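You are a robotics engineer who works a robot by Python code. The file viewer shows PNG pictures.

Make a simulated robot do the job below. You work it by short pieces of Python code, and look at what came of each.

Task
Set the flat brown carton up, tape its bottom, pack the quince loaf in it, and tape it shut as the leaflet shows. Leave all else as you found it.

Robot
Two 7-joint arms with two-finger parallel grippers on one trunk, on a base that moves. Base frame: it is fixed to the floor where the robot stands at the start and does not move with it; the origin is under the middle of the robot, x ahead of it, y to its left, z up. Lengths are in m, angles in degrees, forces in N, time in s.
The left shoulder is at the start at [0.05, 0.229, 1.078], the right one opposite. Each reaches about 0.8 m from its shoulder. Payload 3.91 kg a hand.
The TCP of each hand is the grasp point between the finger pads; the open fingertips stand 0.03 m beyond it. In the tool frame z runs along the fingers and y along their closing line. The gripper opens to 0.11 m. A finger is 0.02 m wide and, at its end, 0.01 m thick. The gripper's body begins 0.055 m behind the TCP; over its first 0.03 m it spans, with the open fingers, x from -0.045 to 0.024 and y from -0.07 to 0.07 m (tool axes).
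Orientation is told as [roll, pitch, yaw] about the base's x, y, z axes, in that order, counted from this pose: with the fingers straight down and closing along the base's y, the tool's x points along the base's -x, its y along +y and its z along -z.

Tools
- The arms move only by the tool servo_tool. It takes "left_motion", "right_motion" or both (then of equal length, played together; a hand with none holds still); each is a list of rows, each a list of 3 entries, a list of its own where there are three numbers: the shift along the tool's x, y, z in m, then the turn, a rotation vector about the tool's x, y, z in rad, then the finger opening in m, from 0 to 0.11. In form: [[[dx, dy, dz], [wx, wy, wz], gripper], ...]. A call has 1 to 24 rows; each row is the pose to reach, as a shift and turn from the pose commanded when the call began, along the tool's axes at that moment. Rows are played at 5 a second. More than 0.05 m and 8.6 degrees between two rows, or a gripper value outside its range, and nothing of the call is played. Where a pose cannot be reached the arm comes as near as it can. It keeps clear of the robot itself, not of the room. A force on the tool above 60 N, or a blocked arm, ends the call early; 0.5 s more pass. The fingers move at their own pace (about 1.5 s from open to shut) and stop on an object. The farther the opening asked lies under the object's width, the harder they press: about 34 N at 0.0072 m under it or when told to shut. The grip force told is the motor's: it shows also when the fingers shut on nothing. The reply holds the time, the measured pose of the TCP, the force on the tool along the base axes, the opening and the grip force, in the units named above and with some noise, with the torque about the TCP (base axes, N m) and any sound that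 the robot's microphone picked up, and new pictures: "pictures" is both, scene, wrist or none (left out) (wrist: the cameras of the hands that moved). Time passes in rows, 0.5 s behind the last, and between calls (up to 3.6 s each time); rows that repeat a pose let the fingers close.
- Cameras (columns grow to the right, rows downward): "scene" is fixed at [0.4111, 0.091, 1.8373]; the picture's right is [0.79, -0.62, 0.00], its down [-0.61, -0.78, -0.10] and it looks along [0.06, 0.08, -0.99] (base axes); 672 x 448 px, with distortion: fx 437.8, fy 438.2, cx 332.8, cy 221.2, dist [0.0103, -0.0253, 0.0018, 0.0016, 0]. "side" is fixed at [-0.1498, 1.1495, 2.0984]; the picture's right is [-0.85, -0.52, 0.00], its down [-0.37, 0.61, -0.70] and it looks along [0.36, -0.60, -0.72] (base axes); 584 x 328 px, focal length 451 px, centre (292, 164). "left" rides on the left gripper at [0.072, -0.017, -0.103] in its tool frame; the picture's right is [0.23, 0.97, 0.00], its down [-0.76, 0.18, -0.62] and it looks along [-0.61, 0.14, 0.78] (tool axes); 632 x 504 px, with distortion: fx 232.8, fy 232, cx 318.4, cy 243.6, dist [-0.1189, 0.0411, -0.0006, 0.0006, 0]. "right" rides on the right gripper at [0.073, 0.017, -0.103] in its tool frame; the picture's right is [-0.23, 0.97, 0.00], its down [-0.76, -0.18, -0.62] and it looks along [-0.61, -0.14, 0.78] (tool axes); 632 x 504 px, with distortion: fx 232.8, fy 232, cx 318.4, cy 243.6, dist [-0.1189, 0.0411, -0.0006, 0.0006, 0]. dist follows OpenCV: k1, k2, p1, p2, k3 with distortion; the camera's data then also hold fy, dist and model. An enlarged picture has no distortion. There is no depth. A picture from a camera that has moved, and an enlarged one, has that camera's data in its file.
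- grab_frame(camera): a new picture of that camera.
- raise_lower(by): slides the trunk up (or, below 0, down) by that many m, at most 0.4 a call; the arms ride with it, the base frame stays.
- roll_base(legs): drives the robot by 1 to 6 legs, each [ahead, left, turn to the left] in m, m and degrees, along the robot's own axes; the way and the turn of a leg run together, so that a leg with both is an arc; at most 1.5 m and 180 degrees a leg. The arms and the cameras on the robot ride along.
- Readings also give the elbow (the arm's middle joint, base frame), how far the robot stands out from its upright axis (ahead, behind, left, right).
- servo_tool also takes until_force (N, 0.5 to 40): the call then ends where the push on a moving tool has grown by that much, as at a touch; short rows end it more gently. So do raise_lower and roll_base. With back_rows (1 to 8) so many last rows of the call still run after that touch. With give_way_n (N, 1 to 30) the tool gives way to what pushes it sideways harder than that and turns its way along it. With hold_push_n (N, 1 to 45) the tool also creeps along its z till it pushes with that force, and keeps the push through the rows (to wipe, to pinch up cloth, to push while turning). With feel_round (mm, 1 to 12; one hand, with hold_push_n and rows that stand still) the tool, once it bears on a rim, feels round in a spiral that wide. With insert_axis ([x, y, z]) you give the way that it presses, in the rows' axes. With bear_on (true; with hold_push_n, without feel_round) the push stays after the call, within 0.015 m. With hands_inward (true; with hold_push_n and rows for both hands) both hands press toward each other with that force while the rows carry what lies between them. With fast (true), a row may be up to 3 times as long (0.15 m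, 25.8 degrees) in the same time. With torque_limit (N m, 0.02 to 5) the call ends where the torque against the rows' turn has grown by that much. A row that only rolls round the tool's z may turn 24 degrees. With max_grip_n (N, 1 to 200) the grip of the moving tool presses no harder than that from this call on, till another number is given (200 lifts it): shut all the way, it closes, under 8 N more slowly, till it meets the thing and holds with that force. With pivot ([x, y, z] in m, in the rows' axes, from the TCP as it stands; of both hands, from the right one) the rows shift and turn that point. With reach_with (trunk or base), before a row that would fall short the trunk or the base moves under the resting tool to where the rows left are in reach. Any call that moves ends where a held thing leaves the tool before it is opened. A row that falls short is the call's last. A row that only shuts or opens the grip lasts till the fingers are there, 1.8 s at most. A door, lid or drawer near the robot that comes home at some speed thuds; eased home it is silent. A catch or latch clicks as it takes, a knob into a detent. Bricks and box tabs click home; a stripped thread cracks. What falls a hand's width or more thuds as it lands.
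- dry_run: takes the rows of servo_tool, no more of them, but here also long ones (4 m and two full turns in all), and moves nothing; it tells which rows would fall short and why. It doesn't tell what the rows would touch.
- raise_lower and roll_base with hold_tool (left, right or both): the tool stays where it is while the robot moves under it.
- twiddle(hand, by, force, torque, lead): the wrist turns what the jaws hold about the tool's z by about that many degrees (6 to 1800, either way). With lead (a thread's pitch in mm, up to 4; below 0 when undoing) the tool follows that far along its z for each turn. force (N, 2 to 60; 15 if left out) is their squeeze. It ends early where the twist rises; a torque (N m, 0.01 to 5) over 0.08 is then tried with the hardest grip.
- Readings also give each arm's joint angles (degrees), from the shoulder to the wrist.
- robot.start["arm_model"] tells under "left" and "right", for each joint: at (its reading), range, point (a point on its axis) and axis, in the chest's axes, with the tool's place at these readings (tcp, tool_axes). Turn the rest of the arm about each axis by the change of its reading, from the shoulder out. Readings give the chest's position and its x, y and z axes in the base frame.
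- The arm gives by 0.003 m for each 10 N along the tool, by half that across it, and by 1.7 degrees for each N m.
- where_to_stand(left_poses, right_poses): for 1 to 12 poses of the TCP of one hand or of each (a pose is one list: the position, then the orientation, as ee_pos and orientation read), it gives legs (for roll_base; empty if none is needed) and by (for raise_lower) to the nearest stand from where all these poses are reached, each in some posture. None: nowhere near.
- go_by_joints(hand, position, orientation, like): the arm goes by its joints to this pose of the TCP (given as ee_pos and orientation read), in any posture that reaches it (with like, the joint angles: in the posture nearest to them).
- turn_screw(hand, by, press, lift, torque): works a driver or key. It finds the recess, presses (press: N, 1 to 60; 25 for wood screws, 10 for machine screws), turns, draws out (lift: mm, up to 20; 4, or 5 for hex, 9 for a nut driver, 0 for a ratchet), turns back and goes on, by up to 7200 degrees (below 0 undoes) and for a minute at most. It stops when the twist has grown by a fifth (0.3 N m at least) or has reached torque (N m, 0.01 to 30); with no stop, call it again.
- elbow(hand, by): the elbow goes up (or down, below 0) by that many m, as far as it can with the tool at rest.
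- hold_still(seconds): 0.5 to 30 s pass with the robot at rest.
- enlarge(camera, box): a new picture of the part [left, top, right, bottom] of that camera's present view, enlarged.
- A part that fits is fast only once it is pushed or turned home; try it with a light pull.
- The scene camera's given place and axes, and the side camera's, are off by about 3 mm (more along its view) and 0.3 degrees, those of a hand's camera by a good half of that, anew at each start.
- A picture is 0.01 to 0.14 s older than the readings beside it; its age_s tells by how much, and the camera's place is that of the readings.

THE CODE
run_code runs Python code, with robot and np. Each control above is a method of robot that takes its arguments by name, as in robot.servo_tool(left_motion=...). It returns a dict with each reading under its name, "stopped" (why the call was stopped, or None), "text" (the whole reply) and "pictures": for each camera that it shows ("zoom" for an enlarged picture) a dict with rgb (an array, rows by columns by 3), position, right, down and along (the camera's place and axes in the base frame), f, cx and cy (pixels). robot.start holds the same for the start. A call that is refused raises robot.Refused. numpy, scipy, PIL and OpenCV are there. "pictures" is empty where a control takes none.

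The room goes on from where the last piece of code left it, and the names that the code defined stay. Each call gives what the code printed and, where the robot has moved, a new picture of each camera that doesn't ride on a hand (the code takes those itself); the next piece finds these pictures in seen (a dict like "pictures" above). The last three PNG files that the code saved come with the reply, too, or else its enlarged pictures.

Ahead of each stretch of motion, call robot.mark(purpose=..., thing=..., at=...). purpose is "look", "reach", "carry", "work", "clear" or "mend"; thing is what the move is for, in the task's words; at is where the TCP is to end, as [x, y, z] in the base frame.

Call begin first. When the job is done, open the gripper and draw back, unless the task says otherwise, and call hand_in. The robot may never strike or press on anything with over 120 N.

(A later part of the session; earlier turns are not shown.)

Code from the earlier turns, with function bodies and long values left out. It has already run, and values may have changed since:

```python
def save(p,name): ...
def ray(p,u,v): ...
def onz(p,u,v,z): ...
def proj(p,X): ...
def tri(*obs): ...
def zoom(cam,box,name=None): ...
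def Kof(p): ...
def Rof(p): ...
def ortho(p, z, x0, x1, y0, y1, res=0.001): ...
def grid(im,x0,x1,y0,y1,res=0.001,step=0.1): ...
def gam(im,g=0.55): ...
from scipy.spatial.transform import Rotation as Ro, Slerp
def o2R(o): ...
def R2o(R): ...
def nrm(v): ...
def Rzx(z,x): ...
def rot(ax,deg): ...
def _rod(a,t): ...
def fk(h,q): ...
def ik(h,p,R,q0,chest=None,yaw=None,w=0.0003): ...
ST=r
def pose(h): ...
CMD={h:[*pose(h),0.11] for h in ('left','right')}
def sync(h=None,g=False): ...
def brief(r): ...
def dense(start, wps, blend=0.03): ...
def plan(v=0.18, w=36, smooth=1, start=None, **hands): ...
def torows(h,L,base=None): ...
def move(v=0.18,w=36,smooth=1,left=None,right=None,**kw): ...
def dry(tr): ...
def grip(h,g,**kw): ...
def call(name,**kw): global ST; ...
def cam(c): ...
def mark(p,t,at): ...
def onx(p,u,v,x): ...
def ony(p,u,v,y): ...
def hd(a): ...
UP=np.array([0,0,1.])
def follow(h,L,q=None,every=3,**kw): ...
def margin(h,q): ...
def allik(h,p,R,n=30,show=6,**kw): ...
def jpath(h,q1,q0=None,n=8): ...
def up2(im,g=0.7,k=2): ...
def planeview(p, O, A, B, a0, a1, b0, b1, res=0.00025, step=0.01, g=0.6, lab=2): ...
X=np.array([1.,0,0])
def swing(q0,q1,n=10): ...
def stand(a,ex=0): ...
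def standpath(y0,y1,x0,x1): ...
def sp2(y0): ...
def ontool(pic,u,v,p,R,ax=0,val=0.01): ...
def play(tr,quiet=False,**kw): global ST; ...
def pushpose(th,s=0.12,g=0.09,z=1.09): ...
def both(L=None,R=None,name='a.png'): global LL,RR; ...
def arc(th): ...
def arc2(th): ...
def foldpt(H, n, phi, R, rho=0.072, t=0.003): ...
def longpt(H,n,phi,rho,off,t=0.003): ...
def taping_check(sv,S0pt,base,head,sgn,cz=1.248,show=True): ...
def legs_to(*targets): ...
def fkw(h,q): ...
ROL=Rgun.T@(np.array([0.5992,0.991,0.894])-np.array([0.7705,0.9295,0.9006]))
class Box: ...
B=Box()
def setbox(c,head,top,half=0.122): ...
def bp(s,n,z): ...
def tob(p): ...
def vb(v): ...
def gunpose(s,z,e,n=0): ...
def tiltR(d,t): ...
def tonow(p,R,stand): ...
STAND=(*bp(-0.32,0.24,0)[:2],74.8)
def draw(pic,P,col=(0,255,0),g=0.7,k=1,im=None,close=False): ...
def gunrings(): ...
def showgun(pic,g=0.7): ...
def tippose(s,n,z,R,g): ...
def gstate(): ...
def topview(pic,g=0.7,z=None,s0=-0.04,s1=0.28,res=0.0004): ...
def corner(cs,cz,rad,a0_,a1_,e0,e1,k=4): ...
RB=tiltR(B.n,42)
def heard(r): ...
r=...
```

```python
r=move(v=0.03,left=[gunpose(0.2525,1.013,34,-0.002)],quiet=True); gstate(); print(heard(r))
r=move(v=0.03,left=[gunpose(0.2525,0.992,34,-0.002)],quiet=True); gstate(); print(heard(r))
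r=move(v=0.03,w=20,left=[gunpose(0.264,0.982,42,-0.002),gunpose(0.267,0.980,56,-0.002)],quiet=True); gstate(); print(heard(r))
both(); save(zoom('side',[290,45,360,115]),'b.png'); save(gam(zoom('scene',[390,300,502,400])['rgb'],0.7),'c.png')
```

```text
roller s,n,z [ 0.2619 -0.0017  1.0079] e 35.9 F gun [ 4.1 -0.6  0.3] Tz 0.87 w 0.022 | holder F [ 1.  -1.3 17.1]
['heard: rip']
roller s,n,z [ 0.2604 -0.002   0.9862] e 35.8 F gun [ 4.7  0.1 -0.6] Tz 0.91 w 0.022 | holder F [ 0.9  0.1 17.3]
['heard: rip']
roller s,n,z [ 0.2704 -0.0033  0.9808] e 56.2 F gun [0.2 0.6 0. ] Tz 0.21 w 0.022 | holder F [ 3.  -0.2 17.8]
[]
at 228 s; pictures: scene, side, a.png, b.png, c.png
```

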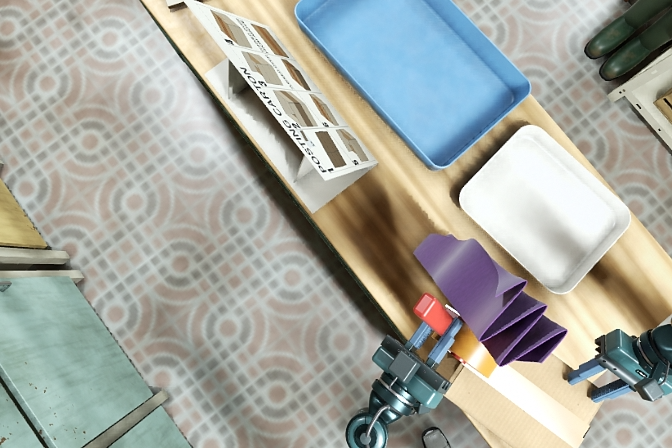

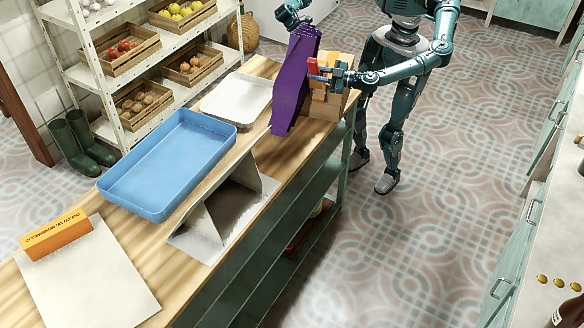

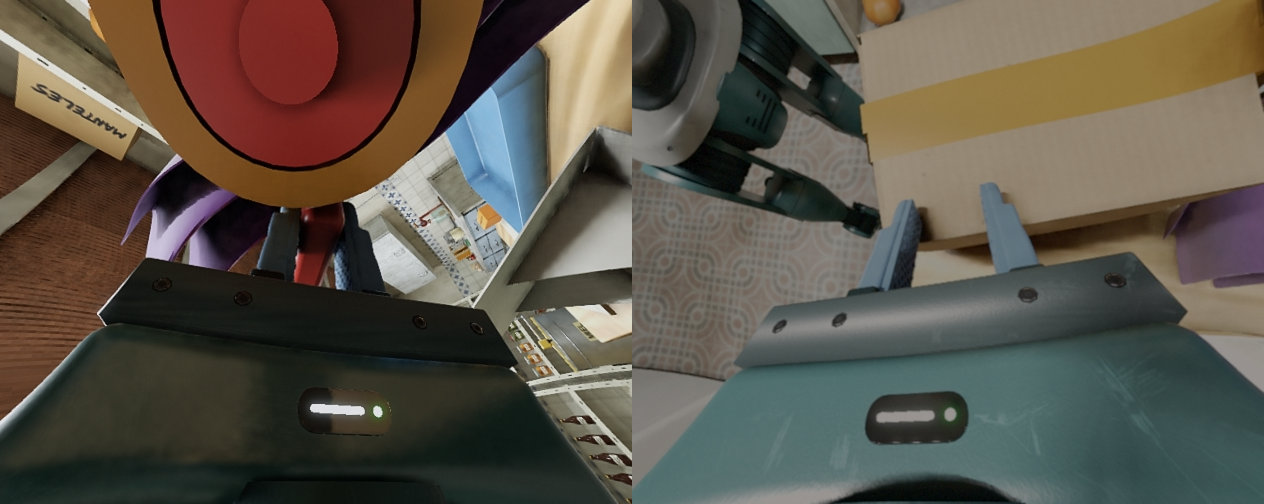

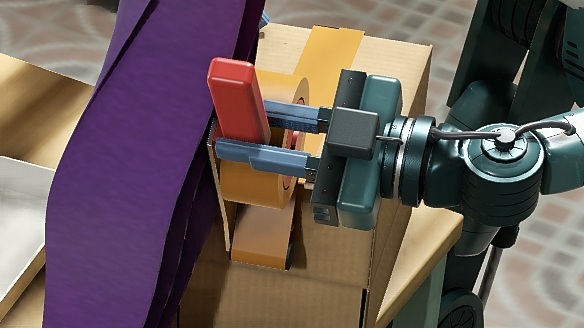

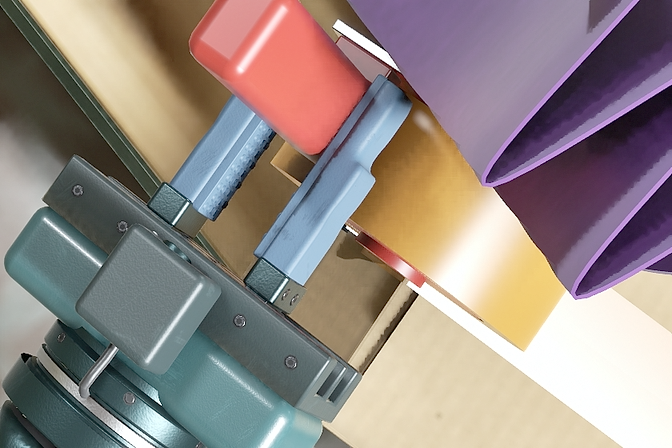

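```python
r=move(v=0.02,w=20,left=[gunpose(0.2555,0.982,58,-0.002)],quiet=True); gstate(); print(heard(r))
mark('clear','tape gun',gunpose(0.33,1.04,70)[0])
r=move(v=0.06,w=20,left=[gunpose(0.30,0.99,62,-0.002)],quiet=True); gstate(); print(heard(r))
both(); save(zoom('side',[280,55,360,135]),'b.png'); save(gam(zoom('scene',[380,290,502,400])['rgb'],0.7),'c.png')
```

```text
!! off left 0.0082 1.9
ended in rows 0 6 of 6
roller s,n,z [ 0.2682 -0.0021  0.9823] e 59.6 F gun [8.6 0.3 3.1] Tz 1.06 w 0.022 | holder F [-0.3 -0.  17.9]
[]
roller s,n,z [ 0.3018 -0.003   0.989 ] e 62.2 F gun [-0.4  0.4 -0.4] Tz 0.21 w 0.022 | holder F [ 1.9 -0.6 17.1]
[]
at 231 s; pictures: scene, side, a.png, b.png, c.png
```

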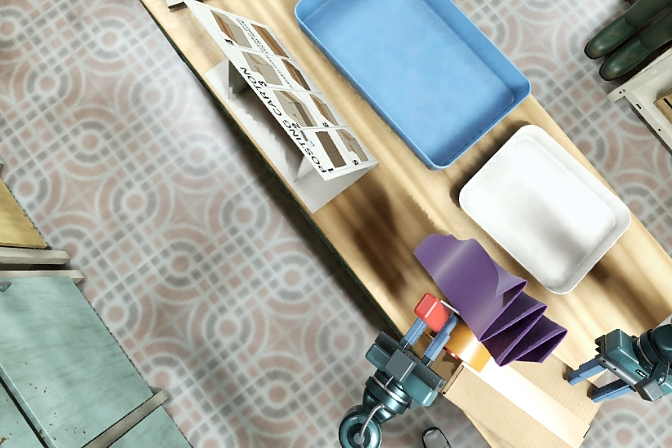

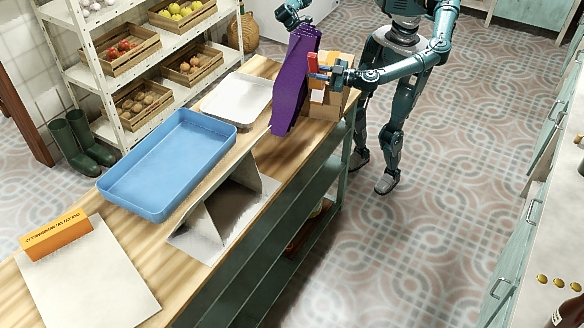

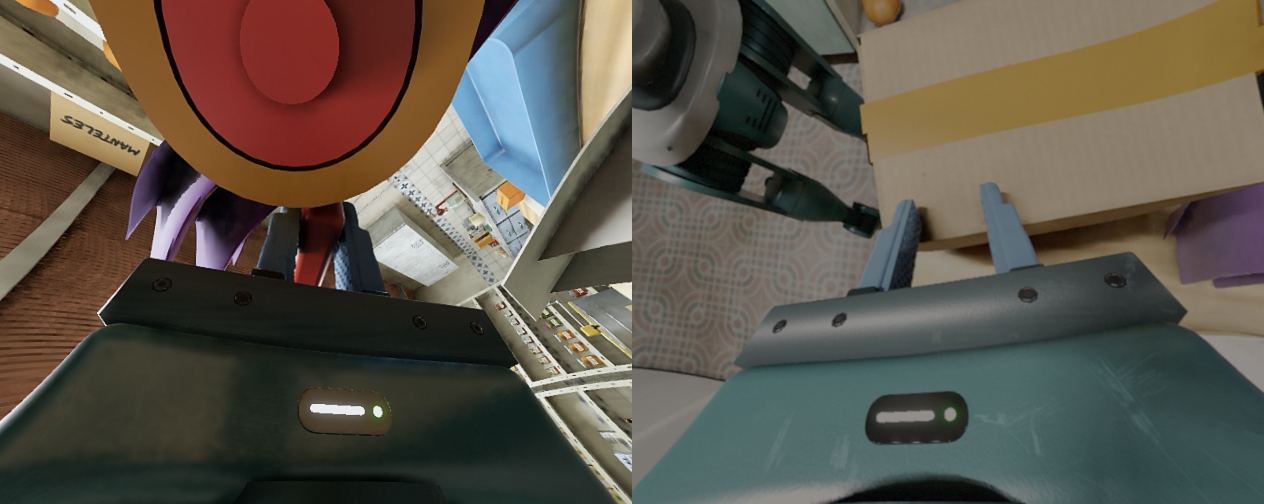

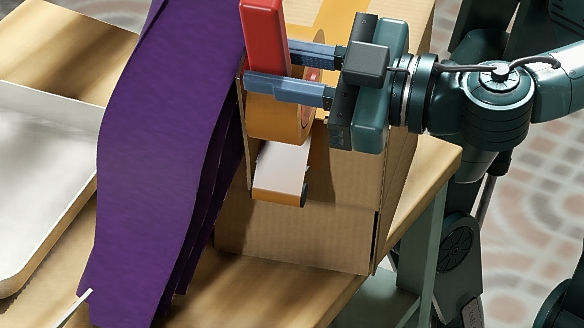

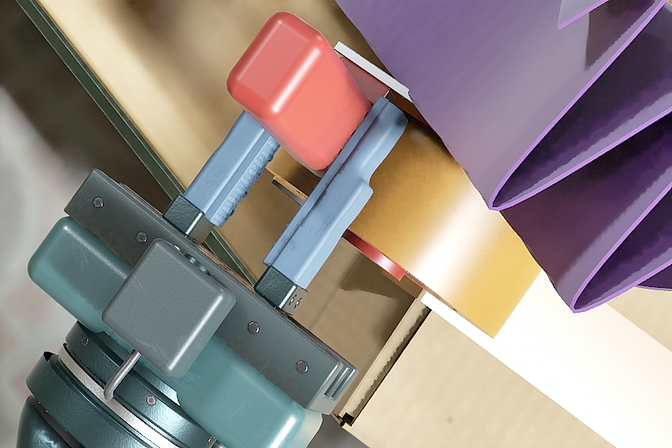

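```python
r=move(v=0.08,w=25,left=[gunpose(0.33,1.0,70,-0.002)],quiet=True); gstate(); print(heard(r))
if not heard(r):
    r=move(v=0.08,w=25,left=[gunpose(0.365,1.05,78,0.0)],quiet=True); gstate(); print(heard(r))
both(); save(zoom('side',[280,55,360,135]),'b.png'); save(gam(zoom('scene',[380,290,502,400])['rgb'],0.7),'c.png')
```

```text
roller s,n,z [ 0.3304 -0.003   1.0017] e 70.2 F gun [ 0.1 -0.1  0. ] Tz 0.13 w 0.022 | holder F [ 1.1  0.6 17.5]
[]
roller s,n,z [ 0.3674 -0.0004  1.0512] e 78.1 F gun [ 0.9  0.1 -0.3] Tz 0.12 w 0.022 | holder F [ 1.2  0.6 17.3]
['heard: snap']
at 234 s; pictures: scene, side, a.png, b.png, c.png
```

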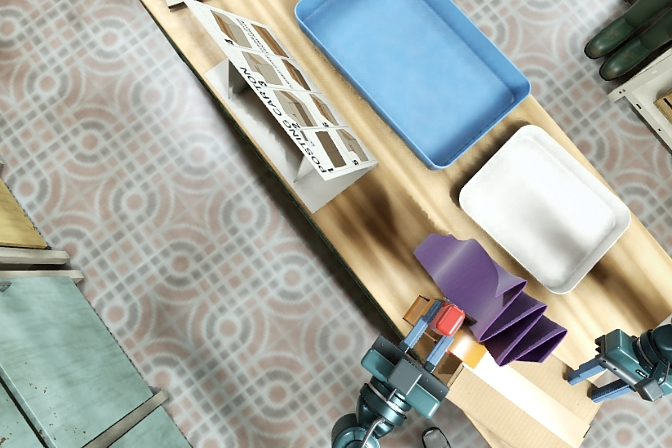

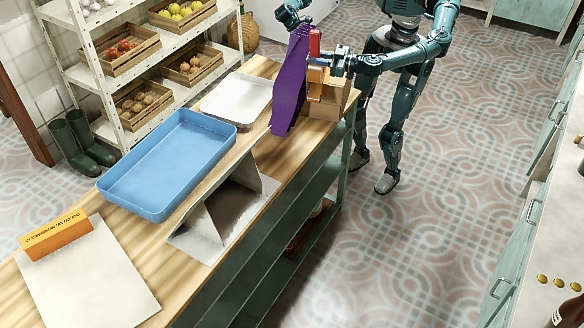

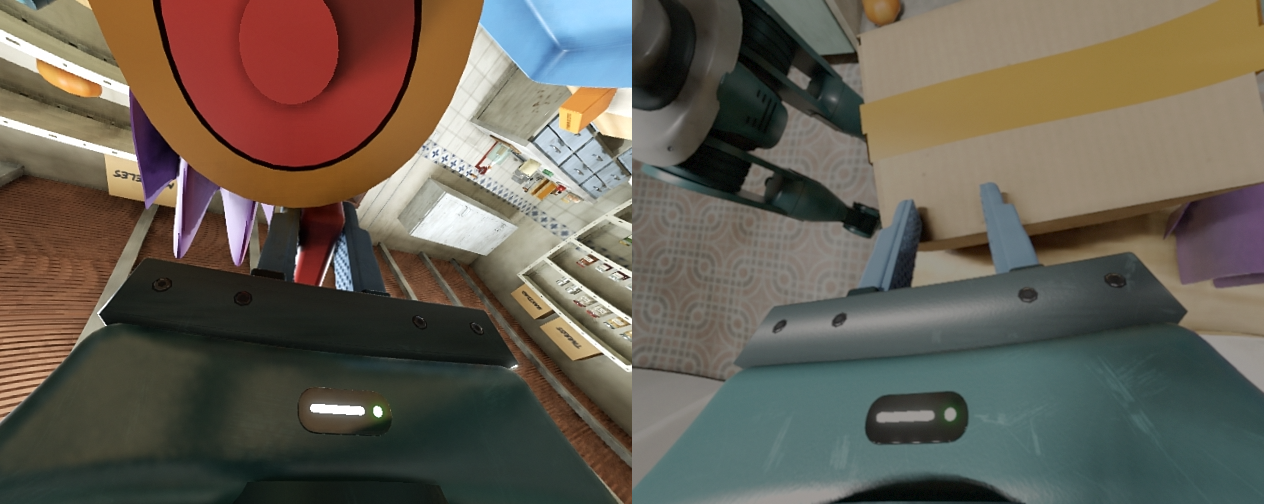

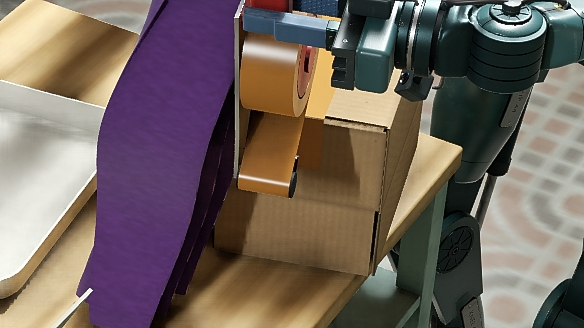

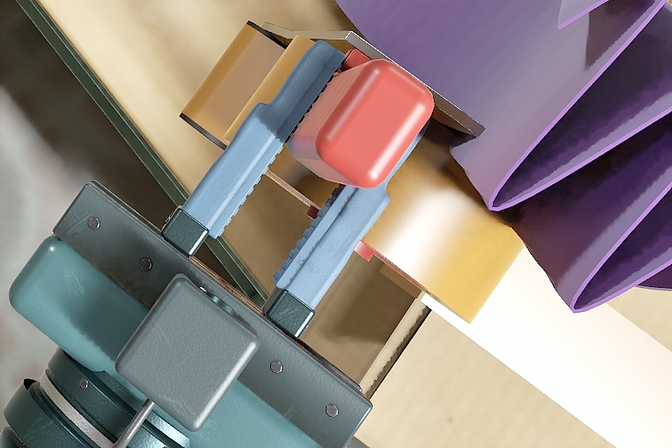

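```python
wr=[tippose(0.045,-0.08,1.06,RB,0.04),tippose(-0.09,-0.09,1.04,tiltR(B.n,48),0.06)]
mark('clear','carton',wr[-1][0])
r=move(v=0.12,right=wr); both()
uv=proj(RR,bp(0.0,0,1.0))[0]; a=zoom('right',[uv[0]-100,max(0,uv[1]-90),uv[0]+100,uv[1]+70]); save(up2(a,0.6),'a.png')
save(planeview(a,bp(0.001,0,0),-B.n,UP,-0.10,0.10,0.9,1.06,res=0.0003,step=0.01,g=0.5),'b.png')
```

```text
t 236.0 stopped: None
  left [0.4757, -0.0582, 1.2325] [-90.0, -78.1, 105.0] F [-0.6, 1.5, -4.2]  T [0.13, 0.06, -0.05] w 0.022 g 33.5 q [86, 32, -84, 48, -6, 43, 103] el [0.1505, -0.3748, 1.2307]
  right [0.7049, -0.4736, 1.0676] [-0.7, 47.6, 14.3] F [0.4, 0.4, 0.5]  T [0.0, 0.02, -0.01] w 0.0597 g 0.0 q [48, 52, -44, 103, -64, 96, -74] el [0.9284, -0.7166, 1.1249]
  base [0.4276, -0.7899, 73.9] chest [0.425, -0.7884, 1.2468]
  >> right joints allow a turn about the tool's z of: [260.0, -100.0]
  >> stops so far: 1
at 236 s; pictures: scene, side, a.png, b.png
```

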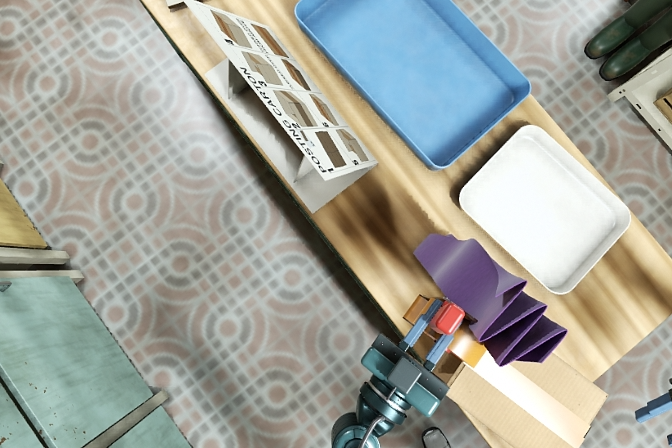

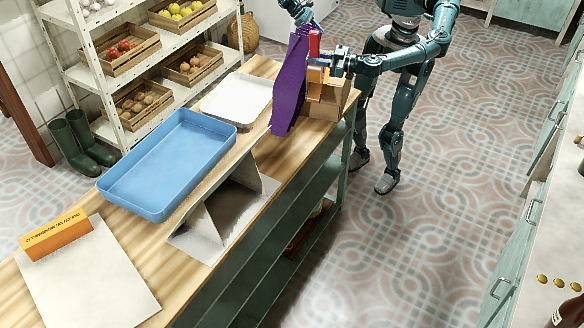

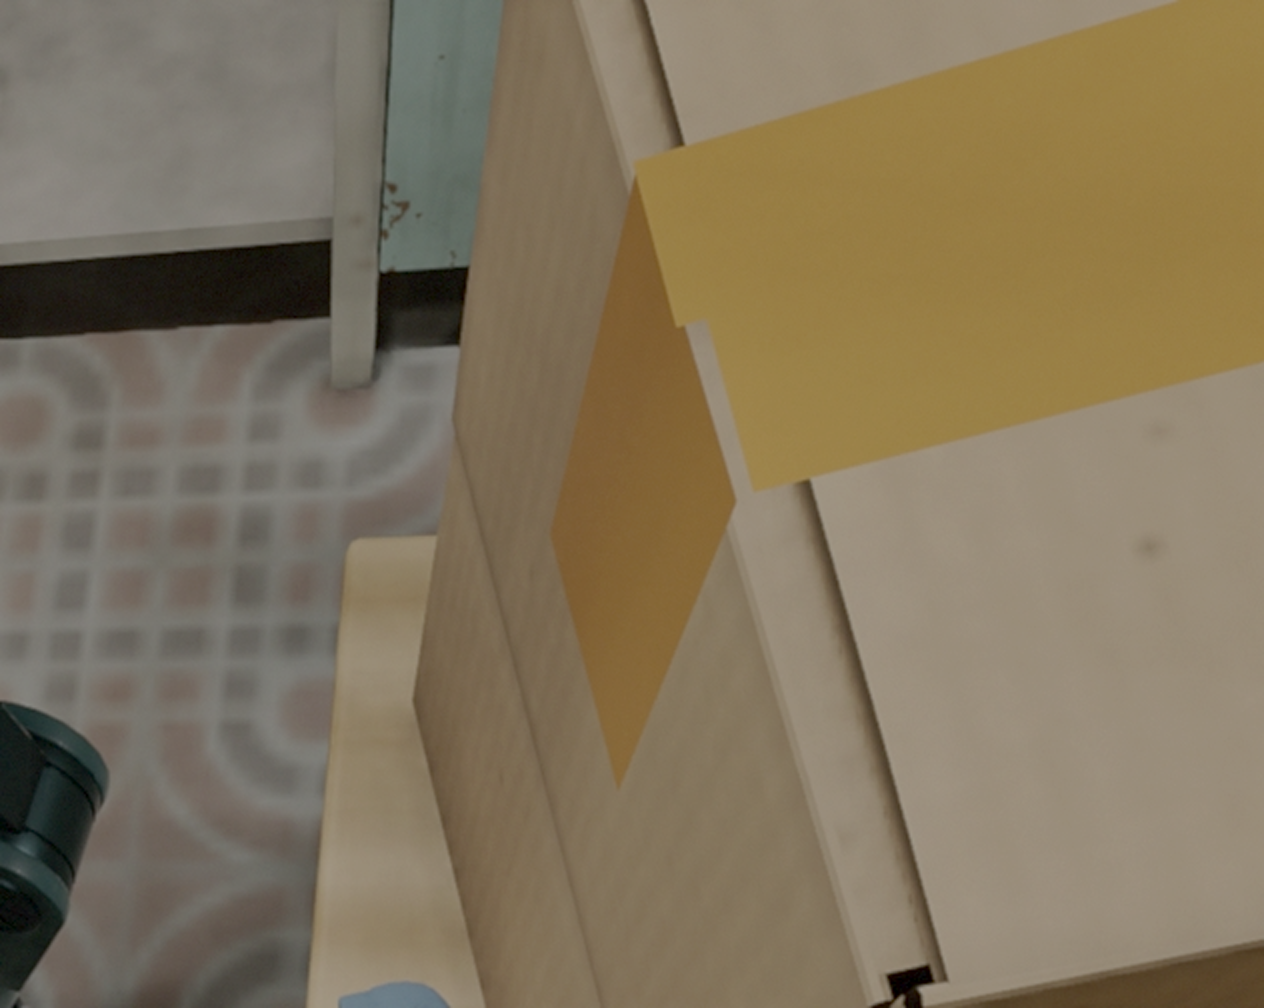

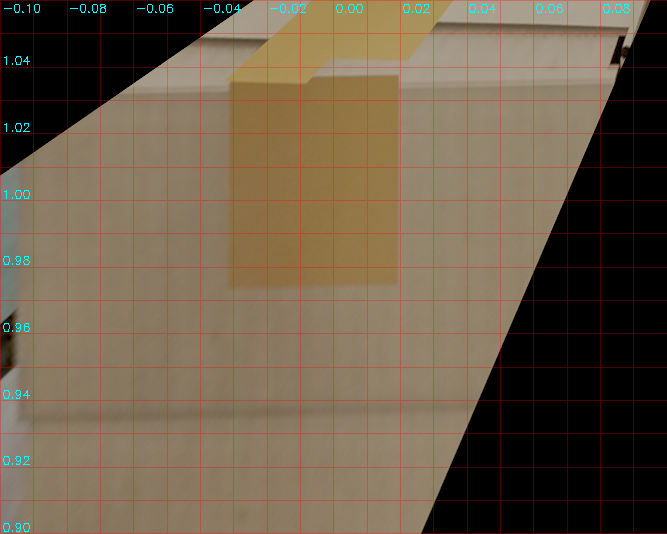

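```python
FR=(0.13,-0.37,10.0); chF=np.array([FR[0],FR[1],1.247])
c=bp(0.1245,0.0,0); setbox(c,104.2,1.042,0.1222); print(B.c)
def sq(h,c,head,roll,tilt,gap,g=0.07):
    # c: point on the axis (3d); roll 0 = camera down; returns TCP pose with the fingertips' lower edge gap off the wall
    s=hd(head); d=-s if h=='left' else s
    R=rot(s,roll)@Rzx(d,-UP); T=rot(np.cross(UP,d),tilt)
    piv=np.array(c)-d*(0.1222+gap)+UP*0.008
    return (piv+T@(-0.03*d-UP*0.008),T@R,g)
c0=B.c+UP*0.965
for h in ('left','right'):
    print(h); p,R,_=sq(h,c0,B.head,0,10,0); print(p,R[:,2]); allik(h,p,R,chest=chF,yaw=FR[2],show=7)
Rpark=Rzx(-UP,X); Ppark=np.array([0.495,0.10,0.887]); print('park'); o=allik('left',Ppark,Rpark,chest=chF,yaw=FR[2])
```

```text
[ 0.5455 -0.2954  0.    ]
left
[ 0.5079 -0.147   0.9703] [ 0.2416 -0.9547 -0.1736]
   48 [ 18  51 -37  96 -45  58  87] [0.175 0.107 1.057]
   48 [ 31  58 -58  96 -30  51  76] [0.195 0.132 1.1  ]
   48 [ 54  62 -89  96  -9  47  61] [0.225 0.147 1.151]
   45 [  8  37 -16  96 117 -70 -83] [0.162 0.055 1.003]
   43 [  8  36 -14  96 -66  72  98] [0.162 0.047 0.997]
   32 [  73   60 -115   96    9   47   47] [0.255 0.147 1.19 ]
   31 [ 17  50 -35  96 133 -58 -92] [0.174 0.105 1.054]
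right
[ 0.5831 -0.4439  0.9703] [-0.2416  0.9547 -0.1736]
   55 [ 51  54 -79  84 -20  60  70] [ 0.414 -0.796  1.126]
   48 [ 33  49 -50  84 -40  67  82] [ 0.383 -0.784  1.071]
   36 [ 20  37 -24  84 -60  79  93] [ 0.353 -0.744  1.015]
   36 [  72   53 -111   84    2   58   54] [ 0.447 -0.787  1.179]
   27 [ 17  28 -12  85 109 -88 -83] [ 0.34  -0.708  0.988]
   6 [  17    7   12   85   86 -109  -80] [ 0.332 -0.609  0.958]
   1 [ 93 -10 146  84  99 113  12] [ 0.514 -0.489  1.245]
park
   46 [  66   66  -89   90 -100   69   16] [0.222 0.158 1.188]
   40 [  51   65  -69   90 -106   75   14] [0.21  0.153 1.158]
   33 [  37   61  -49   90 -113   82   12] [0.201 0.143 1.124]
   12 [  99   -9  135   90 -102  -47   97] [ 0.448 -0.117  1.28 ]
   9 [  41  -14   55   90  -41 -103  116] [ 0.355 -0.161  1.024]
   7 [  53   65  -72   90   75  -74 -165] [0.212 0.154 1.163]
at 236 s; pictures: none, as the robot has not moved
```

```python
pL,RLp=tonow(Ppark+[0,-0.01,0.285],Rpark,FR); pR,RRp=tonow(*sq('right',c0,B.head,0,10,0.09)[:2],FR); print(pL,pR)
p0,R0_=CMD['left'][:2]; pr,Rr=CMD['right'][:2]
m1=Rzx(hd(15)*0.7-UP*0.7,-UP+hd(130)*0.6); m2=Rzx(-UP+0.15*hd(15),hd(130))
mr=Rzx(nrm(Rr[:,2]+RRp[:,2]),hd(85))
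wl=[(p0+(pL-p0)*0.33+[0,0,0.03],m1,0),(p0+(pL-p0)*0.66,m2,0),(pL,RLp,0)]
s1=Slerp([0,0.5,1],Ro.from_matrix([Rr,mr,RRp]))
wr=[(pr+(pR-pr)*[t,t,t*t],s1(t).as_matrix(),0.07) for t in (0.33,0.66,1)]
tr=plan(v=0.18,w=39,left=wl,right=wr); d=dry(tr); follow('left',tr['left'],every=4); follow('right',tr['right'],every=4)
if 'every row' in d['text']:
    mark('carry','tape gun',Ppark)
    r=play(tr)
```

```text
[ 0.1708 -0.259   1.172 ] [ 0.7776 -0.4315  0.9703]
27 rows; right hand would fall short: row 22, 23, 24 (row 22: joint 7 at its end (1 is at the shoulder); short by 0.002 m and 94.0 degrees; another posture of the arm reaches the last pose; with reach_with the robot looks for a place from which the rows are in reach)
0 [ 0.469 -0.065  1.233] [ 87  34 -85  50  -8  44 104] 0.0 0.0 [ 0.142 -0.376  1.236]
4 [ 0.424 -0.094  1.237] [101  40 -98  57 -25  53 105] 0.0 0.0 [ 0.109 -0.39   1.29 ]
8 [ 0.379 -0.124  1.242] [ 113   44 -108   65  -42   61  104] 0.0 0.0 [ 0.086 -0.41   1.335]
12 [ 0.332 -0.155  1.221] [ 118   45 -112   69  -50   75   93] 0.0 0.0 [ 0.077 -0.421  1.35 ]
16 [ 0.284 -0.186  1.197] [ 123   47 -118   76  -61   84   83] 0.0 0.0 [ 0.065 -0.433  1.361]
20 [ 0.236 -0.217  1.185] [ 125   54 -118   85  -67   89   58] 0.0 0.0 [ 0.031 -0.453  1.351]
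24 [ 0.189 -0.247  1.176] [ 127   63 -118   93  -72   94   28] 0.0 0.0 [-0.004 -0.479  1.334]
26 [ 0.171 -0.259  1.172] [ 129   67 -118   96  -75   96   17] 0.0 0.0 [-0.017 -0.491  1.326]
0 [ 0.705 -0.474  1.067] [ 48  52 -44 102 -63  95 -71] 0.0 0.0 [ 0.93  -0.716  1.123]
4 [ 0.716 -0.468  1.062] [ 48  54 -46  97 -57  93 -48] 0.0 0.0 [ 0.933 -0.721  1.126]
8 [ 0.727 -0.461  1.057] [ 47  56 -49  94 -52  89 -24] 0.0 0.0 [ 0.939 -0.732  1.131]
12 [ 0.739 -0.454  1.043] [ 47  57 -52  89 -46  87  -2] 0.0 0.0 [ 0.94  -0.737  1.132]
16 [ 0.75  -0.448  1.028] [ 46  59 -56  86 -40  83  22] 0.0 0.0 [ 0.942 -0.744  1.133]
20 [ 0.762 -0.441  1.005] [ 45  58 -60  80 -34  81  42] 0.0 0.0 [ 0.939 -0.743  1.127]
24 [ 0.773 -0.434  0.98 ] [ 44  57 -64  75 -27  78  62] 0.0 0.0 [ 0.937 -0.745  1.121]
26 [ 0.778 -0.431  0.97 ] [ 43  57 -65  74 -25  77  70] 0.0 0.0 [ 0.936 -0.746  1.119]
at 236 s; pictures: scene, side
```

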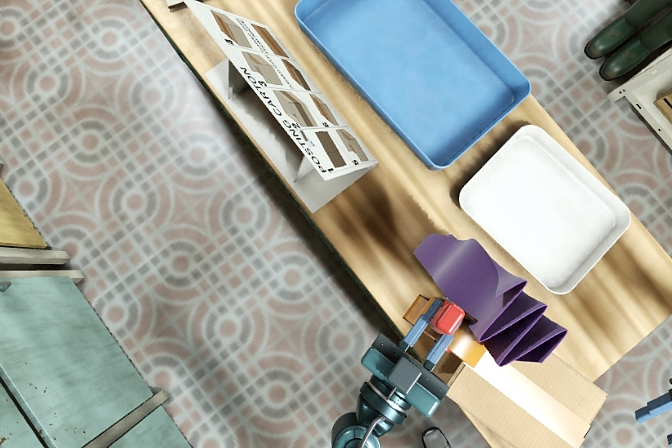

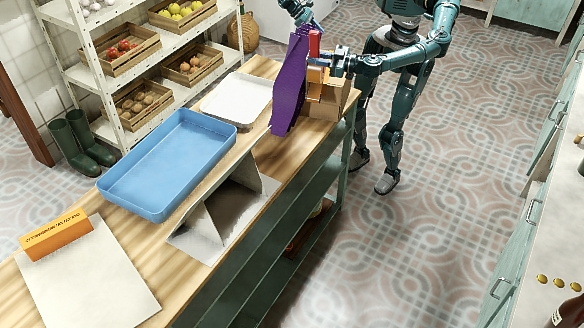

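```python
def torows(h,L,base=None):
    p0,R0=(base or CMD[h])[:2]; out=[]; last=np.zeros(3)
    for p,R,g in L:
        v=Ro.from_matrix(R0.T@R).as_rotvec(); n=np.linalg.norm(v)
        if n>1e-6:
            alt=v*(1-2*np.pi/n)
            if np.linalg.norm(alt-last)<np.linalg.norm(v-last): v=alt
        last=v; out.append([(R0.T@(p-p0)).tolist(),v.tolist(),float(np.clip(g,0,0.11))])
    return out
d=dry(tr)
if 'every row' in d['text']:
    mark('carry','tape gun',Ppark)
    r=play(tr,quiet=True)
    if not r['stopped']:
        lg=legs_to(FR); print(lg)
        # clearance of the base's arc to the table corner
        x,y,h=ST['robot x, y, heading']; m=9; P=np.array([x,y,0.])
        for i in range(50):
            P+=rot(UP,h+lg[0][2]*(i+.5)/50)@np.array([lg[0][0],lg[0][1],0])/50; m=min(m,np.hypot(max(0,0.45-P[0]),max(0,-0.46-P[1])))
        print('clearance',m)
```

```text
27 rows; every row is in reach
[[0.0625537921639012, 0.5387204600750741, -63.900000000000006]]
clearance 0.282707728598623
at 244 s; pictures: scene, side
```

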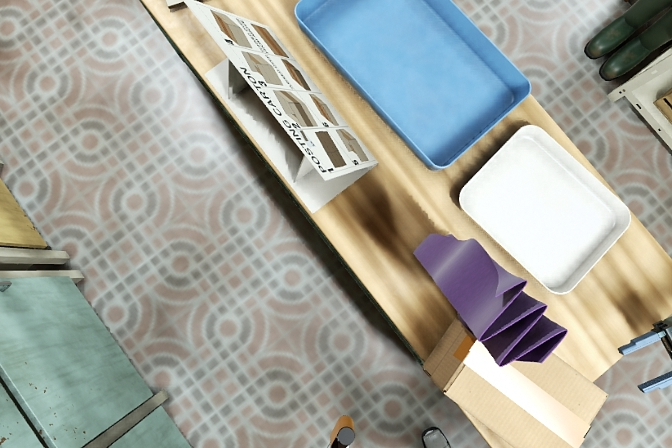

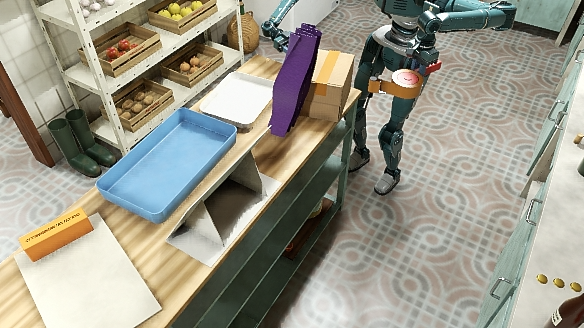

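```python
def clear(lg):
    x,y,h=ST['robot x, y, heading']; m=9; P=np.array([x,y,0.])
    for l in lg:
        for i in range(50):
            P+=rot(UP,h+l[2]*(i+.5)/50)@np.array([l[0],l[1],0])/50; m=min(m,np.hypot(max(0,0.45-P[0]),max(0,-0.46-P[1])))
        h+=l[2]
    return round(m,3)
lg=legs_to((0.215,-0.70,38),FR); print(lg,clear(lg))
if clear(lg)>0.31:
    r=call('roll_base',legs=lg); both()
```

```text
[[-0.045288807721792314, 0.23023378162391067, -35.900000000000006], [0.05713861030560381, 0.3394099603350961, -28.0]] 0.308
at 244 s; pictures: none, as the robot has not moved
```

```python
import inspect
S=cam('scene'); D=cam('side')
save(up2(S['rgb']) if True else S['rgb'],'s.png'); save(up2(D['rgb']),'d.png')
print(FR,STAND,B.c,B.head)
```

```text
(0.13, -0.37, 10.0) (np.float64(0.42146941174254915), np.float64(-0.7851429196677608), 74.8) [ 0.5455 -0.2954  0.    ] 104.2
at 244 s; pictures: s.png, d.png
```

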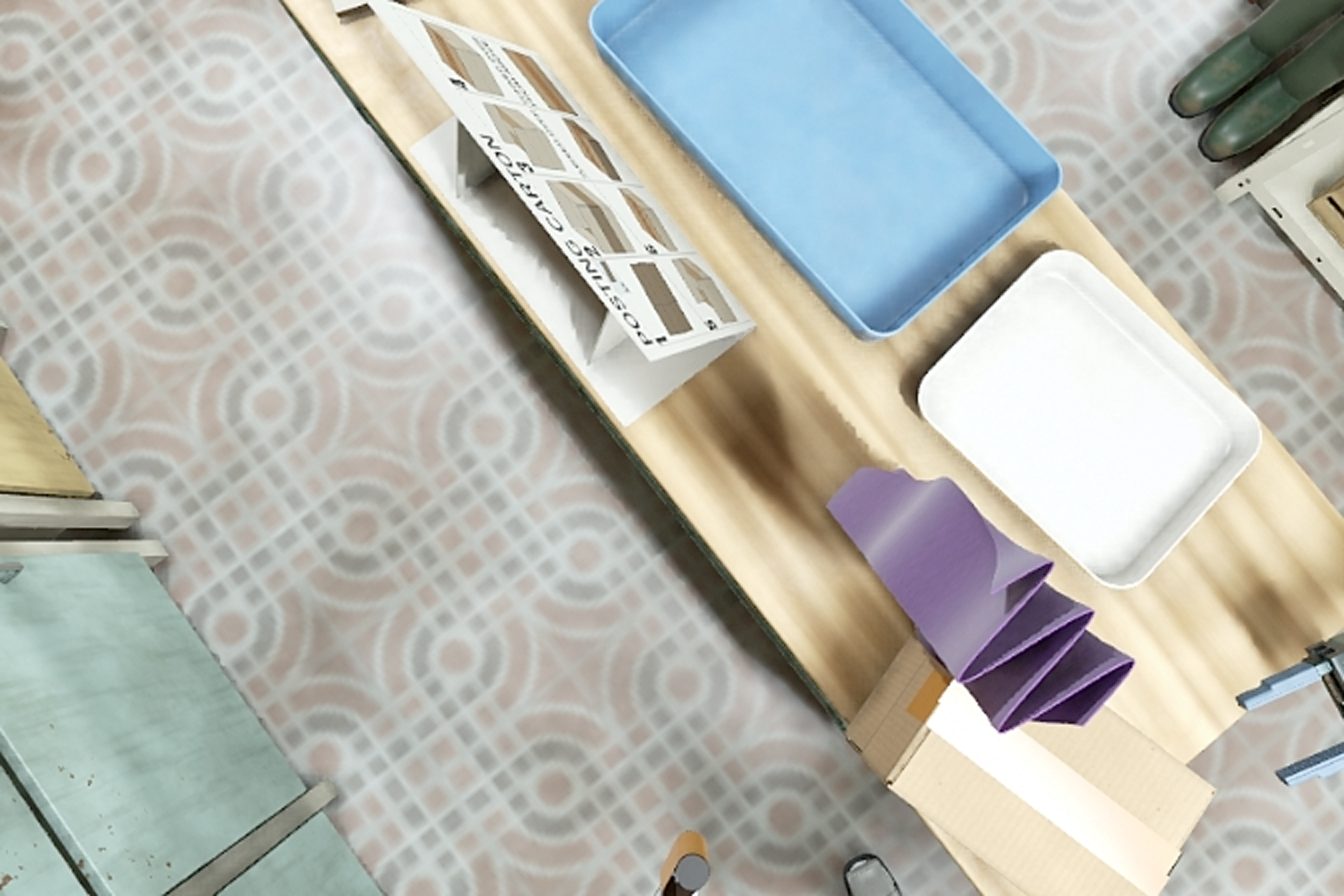

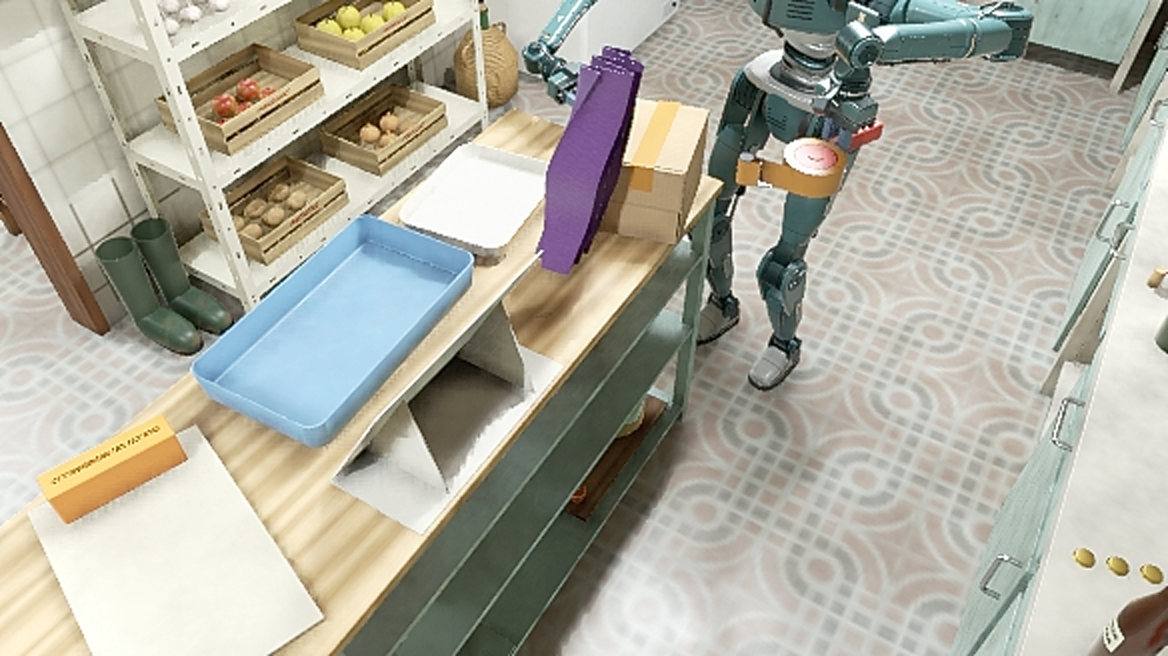

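```python
lg=legs_to((0.205,-0.71,38),FR); print(lg,clear(lg))
def sweep(lg,pts,n=6):
    x,y,h=ST['robot x, y, heading']; P=np.array([x,y,0.]); loc=[rot(UP,-h)@(np.array(p)-P) for p in pts]; out=[]
    for l in lg:
        for i in range(60):
            P=P+rot(UP,h+l[2]*(i+.5)/60)@np.array([l[0],l[1],0])/60
            if (i+1)%(60//n)==0:
                hh=h+l[2]*(i+1)/60; out.append((P.copy(),hh,[P+rot(UP,hh)@q for q in loc]))
        h+=l[2]
    return out
p,R=pose('right'); pl,Rl=pose('left')
for P,h,q in sweep(lg,[p+0.03*R[:,2]+0.045*R[:,1],p+0.03*R[:,2]-0.045*R[:,1],pl+Rl@ROL]):
    print(P[:2].round(3),round(h),tob(q[0]).round(3),tob(q[1]).round(3),q[2].round(3))
print(CMD)
```

```text
[[-0.05940321628771524, 0.2329645643564822, -35.900000000000006], [0.070473731344479, 0.3445288337047643, -28.0]] 0.314
[ 0.388 -0.787] 68 [-0.123 -0.131  0.965] [-0.047 -0.178  0.965] [ 0.312 -0.098  1.164]
[ 0.348 -0.779] 62 [-0.149 -0.112  0.965] [-0.078 -0.167  0.965] [ 0.345 -0.086  1.164]
[ 0.31  -0.768] 56 [-0.174 -0.091  0.965] [-0.109 -0.153  0.965] [ 0.378 -0.078  1.164]
[ 0.273 -0.752] 50 [-0.195 -0.067  0.965] [-0.137 -0.136  0.965] [ 0.413 -0.073  1.164]
[ 0.238 -0.733] 44 [-0.215 -0.042  0.965] [-0.164 -0.116  0.965] [ 0.448 -0.072  1.164]
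[ 0.205 -0.71 ] 38 [-0.231 -0.014  0.965] [-0.189 -0.093  0.965] [ 0.483 -0.075  1.164]
[ 0.181 -0.657] 33 [-0.21   0.     0.965] [-0.174 -0.082  0.965] [ 0.509 -0.046  1.164]
[ 0.162 -0.601] 29 [-0.187  0.013  0.965] [-0.158 -0.072  0.965] [ 0.539 -0.02   1.164]
[ 0.147 -0.545] 24 [-0.163  0.024  0.965] [-0.141 -0.064  0.965] [0.57  0.004 1.164]
[ 0.136 -0.487] 19 [-0.139  0.032  0.965] [-0.124 -0.056  0.965] [0.603 0.026 1.164]
[ 0.131 -0.429] 15 [-0.114  0.039  0.965] [-0.106 -0.051  0.965] [0.637 0.045 1.164]
[ 0.13 -0.37] 10 [-0.088  0.044  0.965] [-0.088 -0.046  0.965] [0.673 0.06  1.164]
{'left': [array([ 0.1708, -0.259 ,  1.172 ]), array([[ 0.4371,  0.8994, -0.    ],
       [ 0.8994, -0.4371,  0.    ],
       [ 0.    , -0.    , -1.    ]]), 0.0], 'right': [array([ 0.7776, -0.4315,  0.9703]), array([[ 0.17  , -0.2031, -0.9643],
       [-0.0353, -0.9792,  0.2   ],
       [-0.9848,  0.    , -0.1736]]), 0.07]}
at 244 s; pictures: none, as the robot has not moved
```

```python
for via in [[(0.205,-0.71,50)],[(0.205,-0.71,54),(0.10,-0.47,24)],[(0.19,-0.70,52),(0.085,-0.45,20)]]:
    lg=legs_to(*via,FR); print(via,clear(lg))
    for P,h,q in sweep(lg,[p+0.03*R[:,2]+0.045*R[:,1],p+0.03*R[:,2]-0.045*R[:,1],pl+Rl@ROL],n=4):
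        print('  ',P[:2].round(3),round(h),tob(q[0]).round(3),tob(q[1]).round(3),q[2].round(3))
```

```text
[(0.205, -0.71, 50)] 0.32
   [ 0.369 -0.779] 68 [-0.111 -0.114  0.965] [-0.035 -0.162  0.965] [ 0.293 -0.09   1.164]
   [ 0.312 -0.762] 62 [-0.123 -0.081  0.965] [-0.052 -0.136  0.965] [ 0.308 -0.069  1.164]
   [ 0.257 -0.739] 56 [-0.132 -0.047  0.965] [-0.067 -0.109  0.965] [ 0.325 -0.049  1.164]
   [ 0.205 -0.71 ] 50 [-0.138 -0.012  0.965] [-0.08  -0.08   0.965] [ 0.345 -0.031  1.164]
   [ 0.164 -0.631] 40 [-0.129  0.005  0.965] [-0.084 -0.073  0.965] [0.419 0.013 1.164]
   [ 0.138 -0.547] 30 [-0.118  0.02   0.965] [-0.087 -0.064  0.965] [0.501 0.044 1.164]
   [ 0.126 -0.459] 20 [-0.104  0.033  0.965] [-0.088 -0.055  0.965] [0.586 0.059 1.164]
   [ 0.13 -0.37] 10 [-0.088  0.044  0.965] [-0.088 -0.046  0.965] [0.673 0.06  1.164]
[(0.205, -0.71, 54), (0.1, -0.47, 24)] 0.32
   [ 0.37  -0.777] 69 [-0.103 -0.112  0.965] [-0.025 -0.158  0.965] [ 0.281 -0.09   1.164]
   [ 0.313 -0.76 ] 64 [-0.107 -0.077  0.965] [-0.034 -0.129  0.965] [ 0.285 -0.067  1.164]
   [ 0.258 -0.737] 59 [-0.109 -0.042  0.965] [-0.04  -0.1    0.965] [ 0.29  -0.045  1.164]
   [ 0.205 -0.71 ] 54 [-0.107 -0.007  0.965] [-0.044 -0.071  0.965] [ 0.297 -0.023  1.164]
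   [ 0.167 -0.656] 46 [-0.103  0.009  0.965] [-0.049 -0.063  0.965] [0.348 0.013 1.164]
   [ 0.137 -0.597] 39 [-0.097  0.024  0.965] [-0.053 -0.055  0.965] [0.403 0.043 1.164]
   [ 0.114 -0.535] 32 [-0.089  0.038  0.965] [-0.056 -0.046  0.965] [0.462 0.065 1.164]
   [ 0.1  -0.47] 24 [-0.08   0.05   0.965] [-0.057 -0.037  0.965] [0.523 0.079 1.164]
   [ 0.105 -0.444] 20 [-0.082  0.049  0.965] [-0.065 -0.04   0.965] [0.561 0.078 1.164]
   [ 0.112 -0.419] 17 [-0.084  0.047  0.965] [-0.072 -0.042  0.965] [0.599 0.074 1.164]
   [ 0.12  -0.394] 14 [-0.086  0.045  0.965] [-0.08  -0.045  0.965] [0.636 0.068 1.164]
   [ 0.13 -0.37] 10 [-0.088  0.044  0.965] [-0.088 -0.046  0.965] [0.673 0.06  1.164]
[(0.19, -0.7, 52), (0.085, -0.45, 20)] 0.32
   [ 0.365 -0.776] 68 [-0.104 -0.11   0.965] [-0.027 -0.156  0.965] [ 0.283 -0.088  1.164]
   [ 0.304 -0.756] 63 [-0.109 -0.072  0.965] [-0.037 -0.126  0.965] [ 0.288 -0.063  1.164]
   [ 0.246 -0.731] 57 [-0.111 -0.035  0.965] [-0.044 -0.095  0.965] [ 0.296 -0.04   1.164]
   [ 0.19 -0.7 ] 52 [-0.109  0.003  0.965] [-0.048 -0.064  0.965] [ 0.306 -0.017  1.164]
   [ 0.151 -0.644] 44 [-0.107  0.021  0.965] [-0.056 -0.054  0.965] [0.361 0.017 1.164]
   [ 0.12  -0.582] 36 [-0.102  0.038  0.965] [-0.062 -0.042  0.965] [0.42  0.043 1.164]
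   [ 0.098 -0.517] 28 [-0.095  0.055  0.965] [-0.067 -0.03   0.965] [0.482 0.06  1.164]
   [ 0.085 -0.45 ] 20 [-0.086  0.071  0.965] [-0.07  -0.018  0.965] [0.545 0.068 1.164]
   [ 0.095 -0.429] 18 [-0.086  0.064  0.965] [-0.074 -0.025  0.965] [0.577 0.068 1.164]
   [ 0.106 -0.409] 15 [-0.087  0.057  0.965] [-0.078 -0.032  0.965] [0.609 0.067 1.164]
   [ 0.117 -0.389] 12 [-0.087  0.051  0.965] [-0.083 -0.039  0.965] [0.641 0.064 1.164]
   [ 0.13 -0.37] 10 [-0.088  0.044  0.965] [-0.088 -0.046  0.965] [0.673 0.06  1.164]
at 244 s; pictures: none, as the robot has not moved
```

```python
mark('carry','tape gun',(0.495,0.10,0.887))
lg=legs_to((0.205,-0.71,50),FR)
r=call('roll_base',legs=lg)
both()
```

```text
t 249.8 stopped: None
  left [0.4967, 0.0885, 1.1725] [0.1, -0.1, 179.7] F [-0.3, 0.2, -3.2]  T [-0.09, 0.27, 0.01] w 0.022 g 34.1 q [130, 66, -121, 96, -74, 95, 16] el [0.2038, 0.1563, 1.3303]
  right [0.6036, -0.5352, 0.9706] [1.2, -79.5, 102.8] F [-0.5, -0.1, 0.0]  T [0.01, -0.04, 0.0] w 0.0694 g 0.1 q [42, 57, -64, 74, -26, 77, 71] el [0.3827, -0.8146, 1.1166]
  base [0.1268, -0.3733, 9.6] chest [0.1282, -0.3714, 1.2473]
  >> stops so far: 1
at 250 s; pictures: scene, side, a.png
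```

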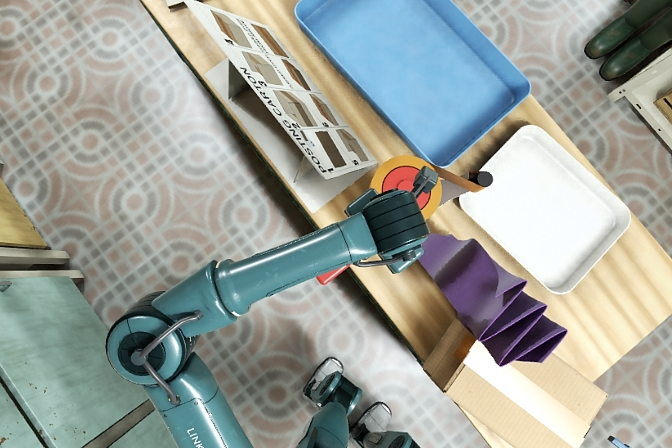

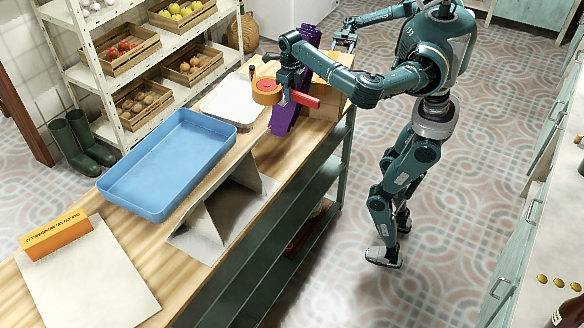

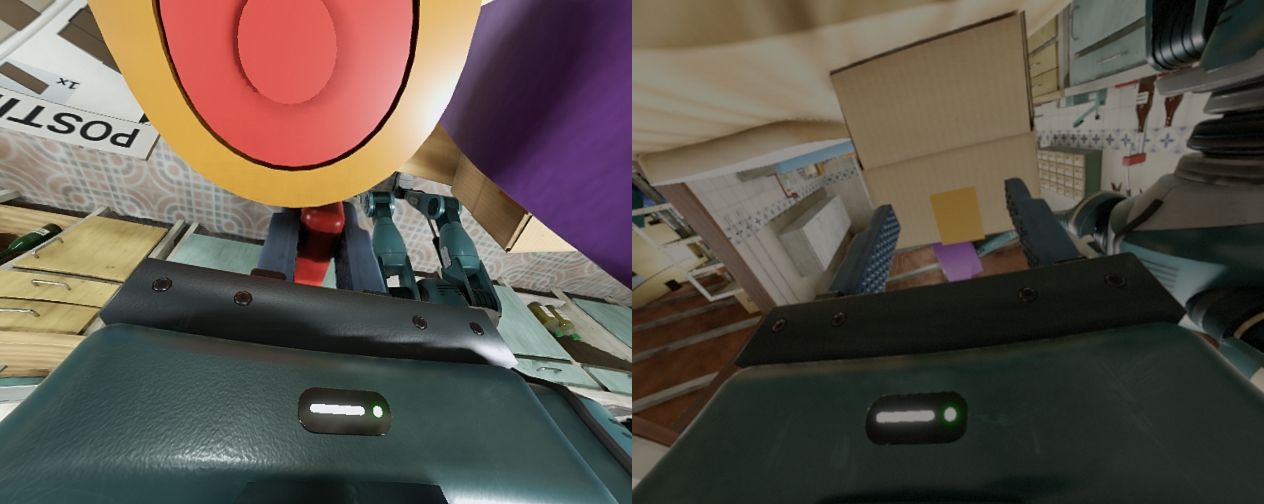

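```python
Rpark=Rzx(-UP,X); Ppark=np.array([0.495,0.10,0.887])
tr=plan(0.2,36,1,left=[(Ppark+[0,-0.003,0.2],Rpark,0.0),(Ppark+[0,0,0.014],Rpark,0.0)])
d=dry(tr); follow('left',tr['left'])
if 'every row' in d['text']:
    r=play(tr)
    if not r['stopped']:
        r=move(0.02,36,0,left=[(Ppark+[0,0,-0.004],Rpark,0.0)],until_force=3.5)
both()
```

```text
8 rows; every row is in reach
0 [0.496 0.09  1.153] [ 129   67 -122   97  -75   93   16] 0.0 0.0 [0.204 0.156 1.325]
3 [0.495 0.098 1.037] [ 117   68 -128   99  -82   76   16] 0.0 0.0 [0.209 0.162 1.295]
6 [0.495 0.1   0.92 ] [ 102   63 -131   93  -86   59   17] 0.0 0.0 [0.243 0.155 1.265]
7 [0.495 0.1   0.901] [  99   62 -132   91  -86   56   17] 0.0 0.0 [0.251 0.152 1.258]
t 251.9 stopped: None
  left [0.4945, 0.0998, 0.8995] [0.1, 0.0, 179.7] F [-0.5, -0.7, -4.2]  T [-0.05, 0.26, 0.03] w 0.022 g 34.6 q [93, 64, -124, 91, -89, 59, 17] el [0.2433, 0.1554, 1.2436]
  right [0.6034, -0.5347, 0.9708] [1.1, -79.5, 102.8] F [-0.4, -0.1, 0.8]  T [-0.01, 0.03, 0.03] w 0.0694 g 0.0 q [42, 57, -64, 74, -26, 77, 71] el [0.3827, -0.8146, 1.1166]
  base [0.1268, -0.3731, 9.5] chest [0.1285, -0.3703, 1.2486]
  >> left joints allow a turn about the tool's z of: [190.0, -150.0]
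  >> stops so far: 1
ended in rows 0 5 of 5
t 253.5 stopped: stopped in row 5 (left hand): the force on the tool changed by as much as was asked; the commanded pose now lies on the row's line, as far along as the tool got
  left [0.4943, 0.1003, 0.8885] [0.0, 0.0, 179.7] F [-0.2, 0.5, -1.3]  T [-0.04, 0.3, -0.03] w 0.022 g 33.8 q [91, 63, -124, 90, -89, 58, 17] el [0.2466, 0.1548, 1.24]
  right [0.6033, -0.5348, 0.9708] [1.1, -79.5, 102.8] F [0.2, 0.0, 0.1]  T [0.04, 0.02, 0.0] w 0.0694 g 0.1 q [42, 57, -64, 74, -26, 77, 71] el [0.385, -0.8119, 1.1178]
  base [0.1268, -0.3731, 9.5] chest [0.1284, -0.3705, 1.2486]
  >> left joints allow a turn about the tool's z of: [190.0, -150.0]
  >> stops so far: 1
  >> stopped in row 5 (left hand): the force on the tool changed by as much as was asked; the commanded pose now lies on the row's line, as far along as the tool got
at 253 s; pictures: scene, side, a.png
```

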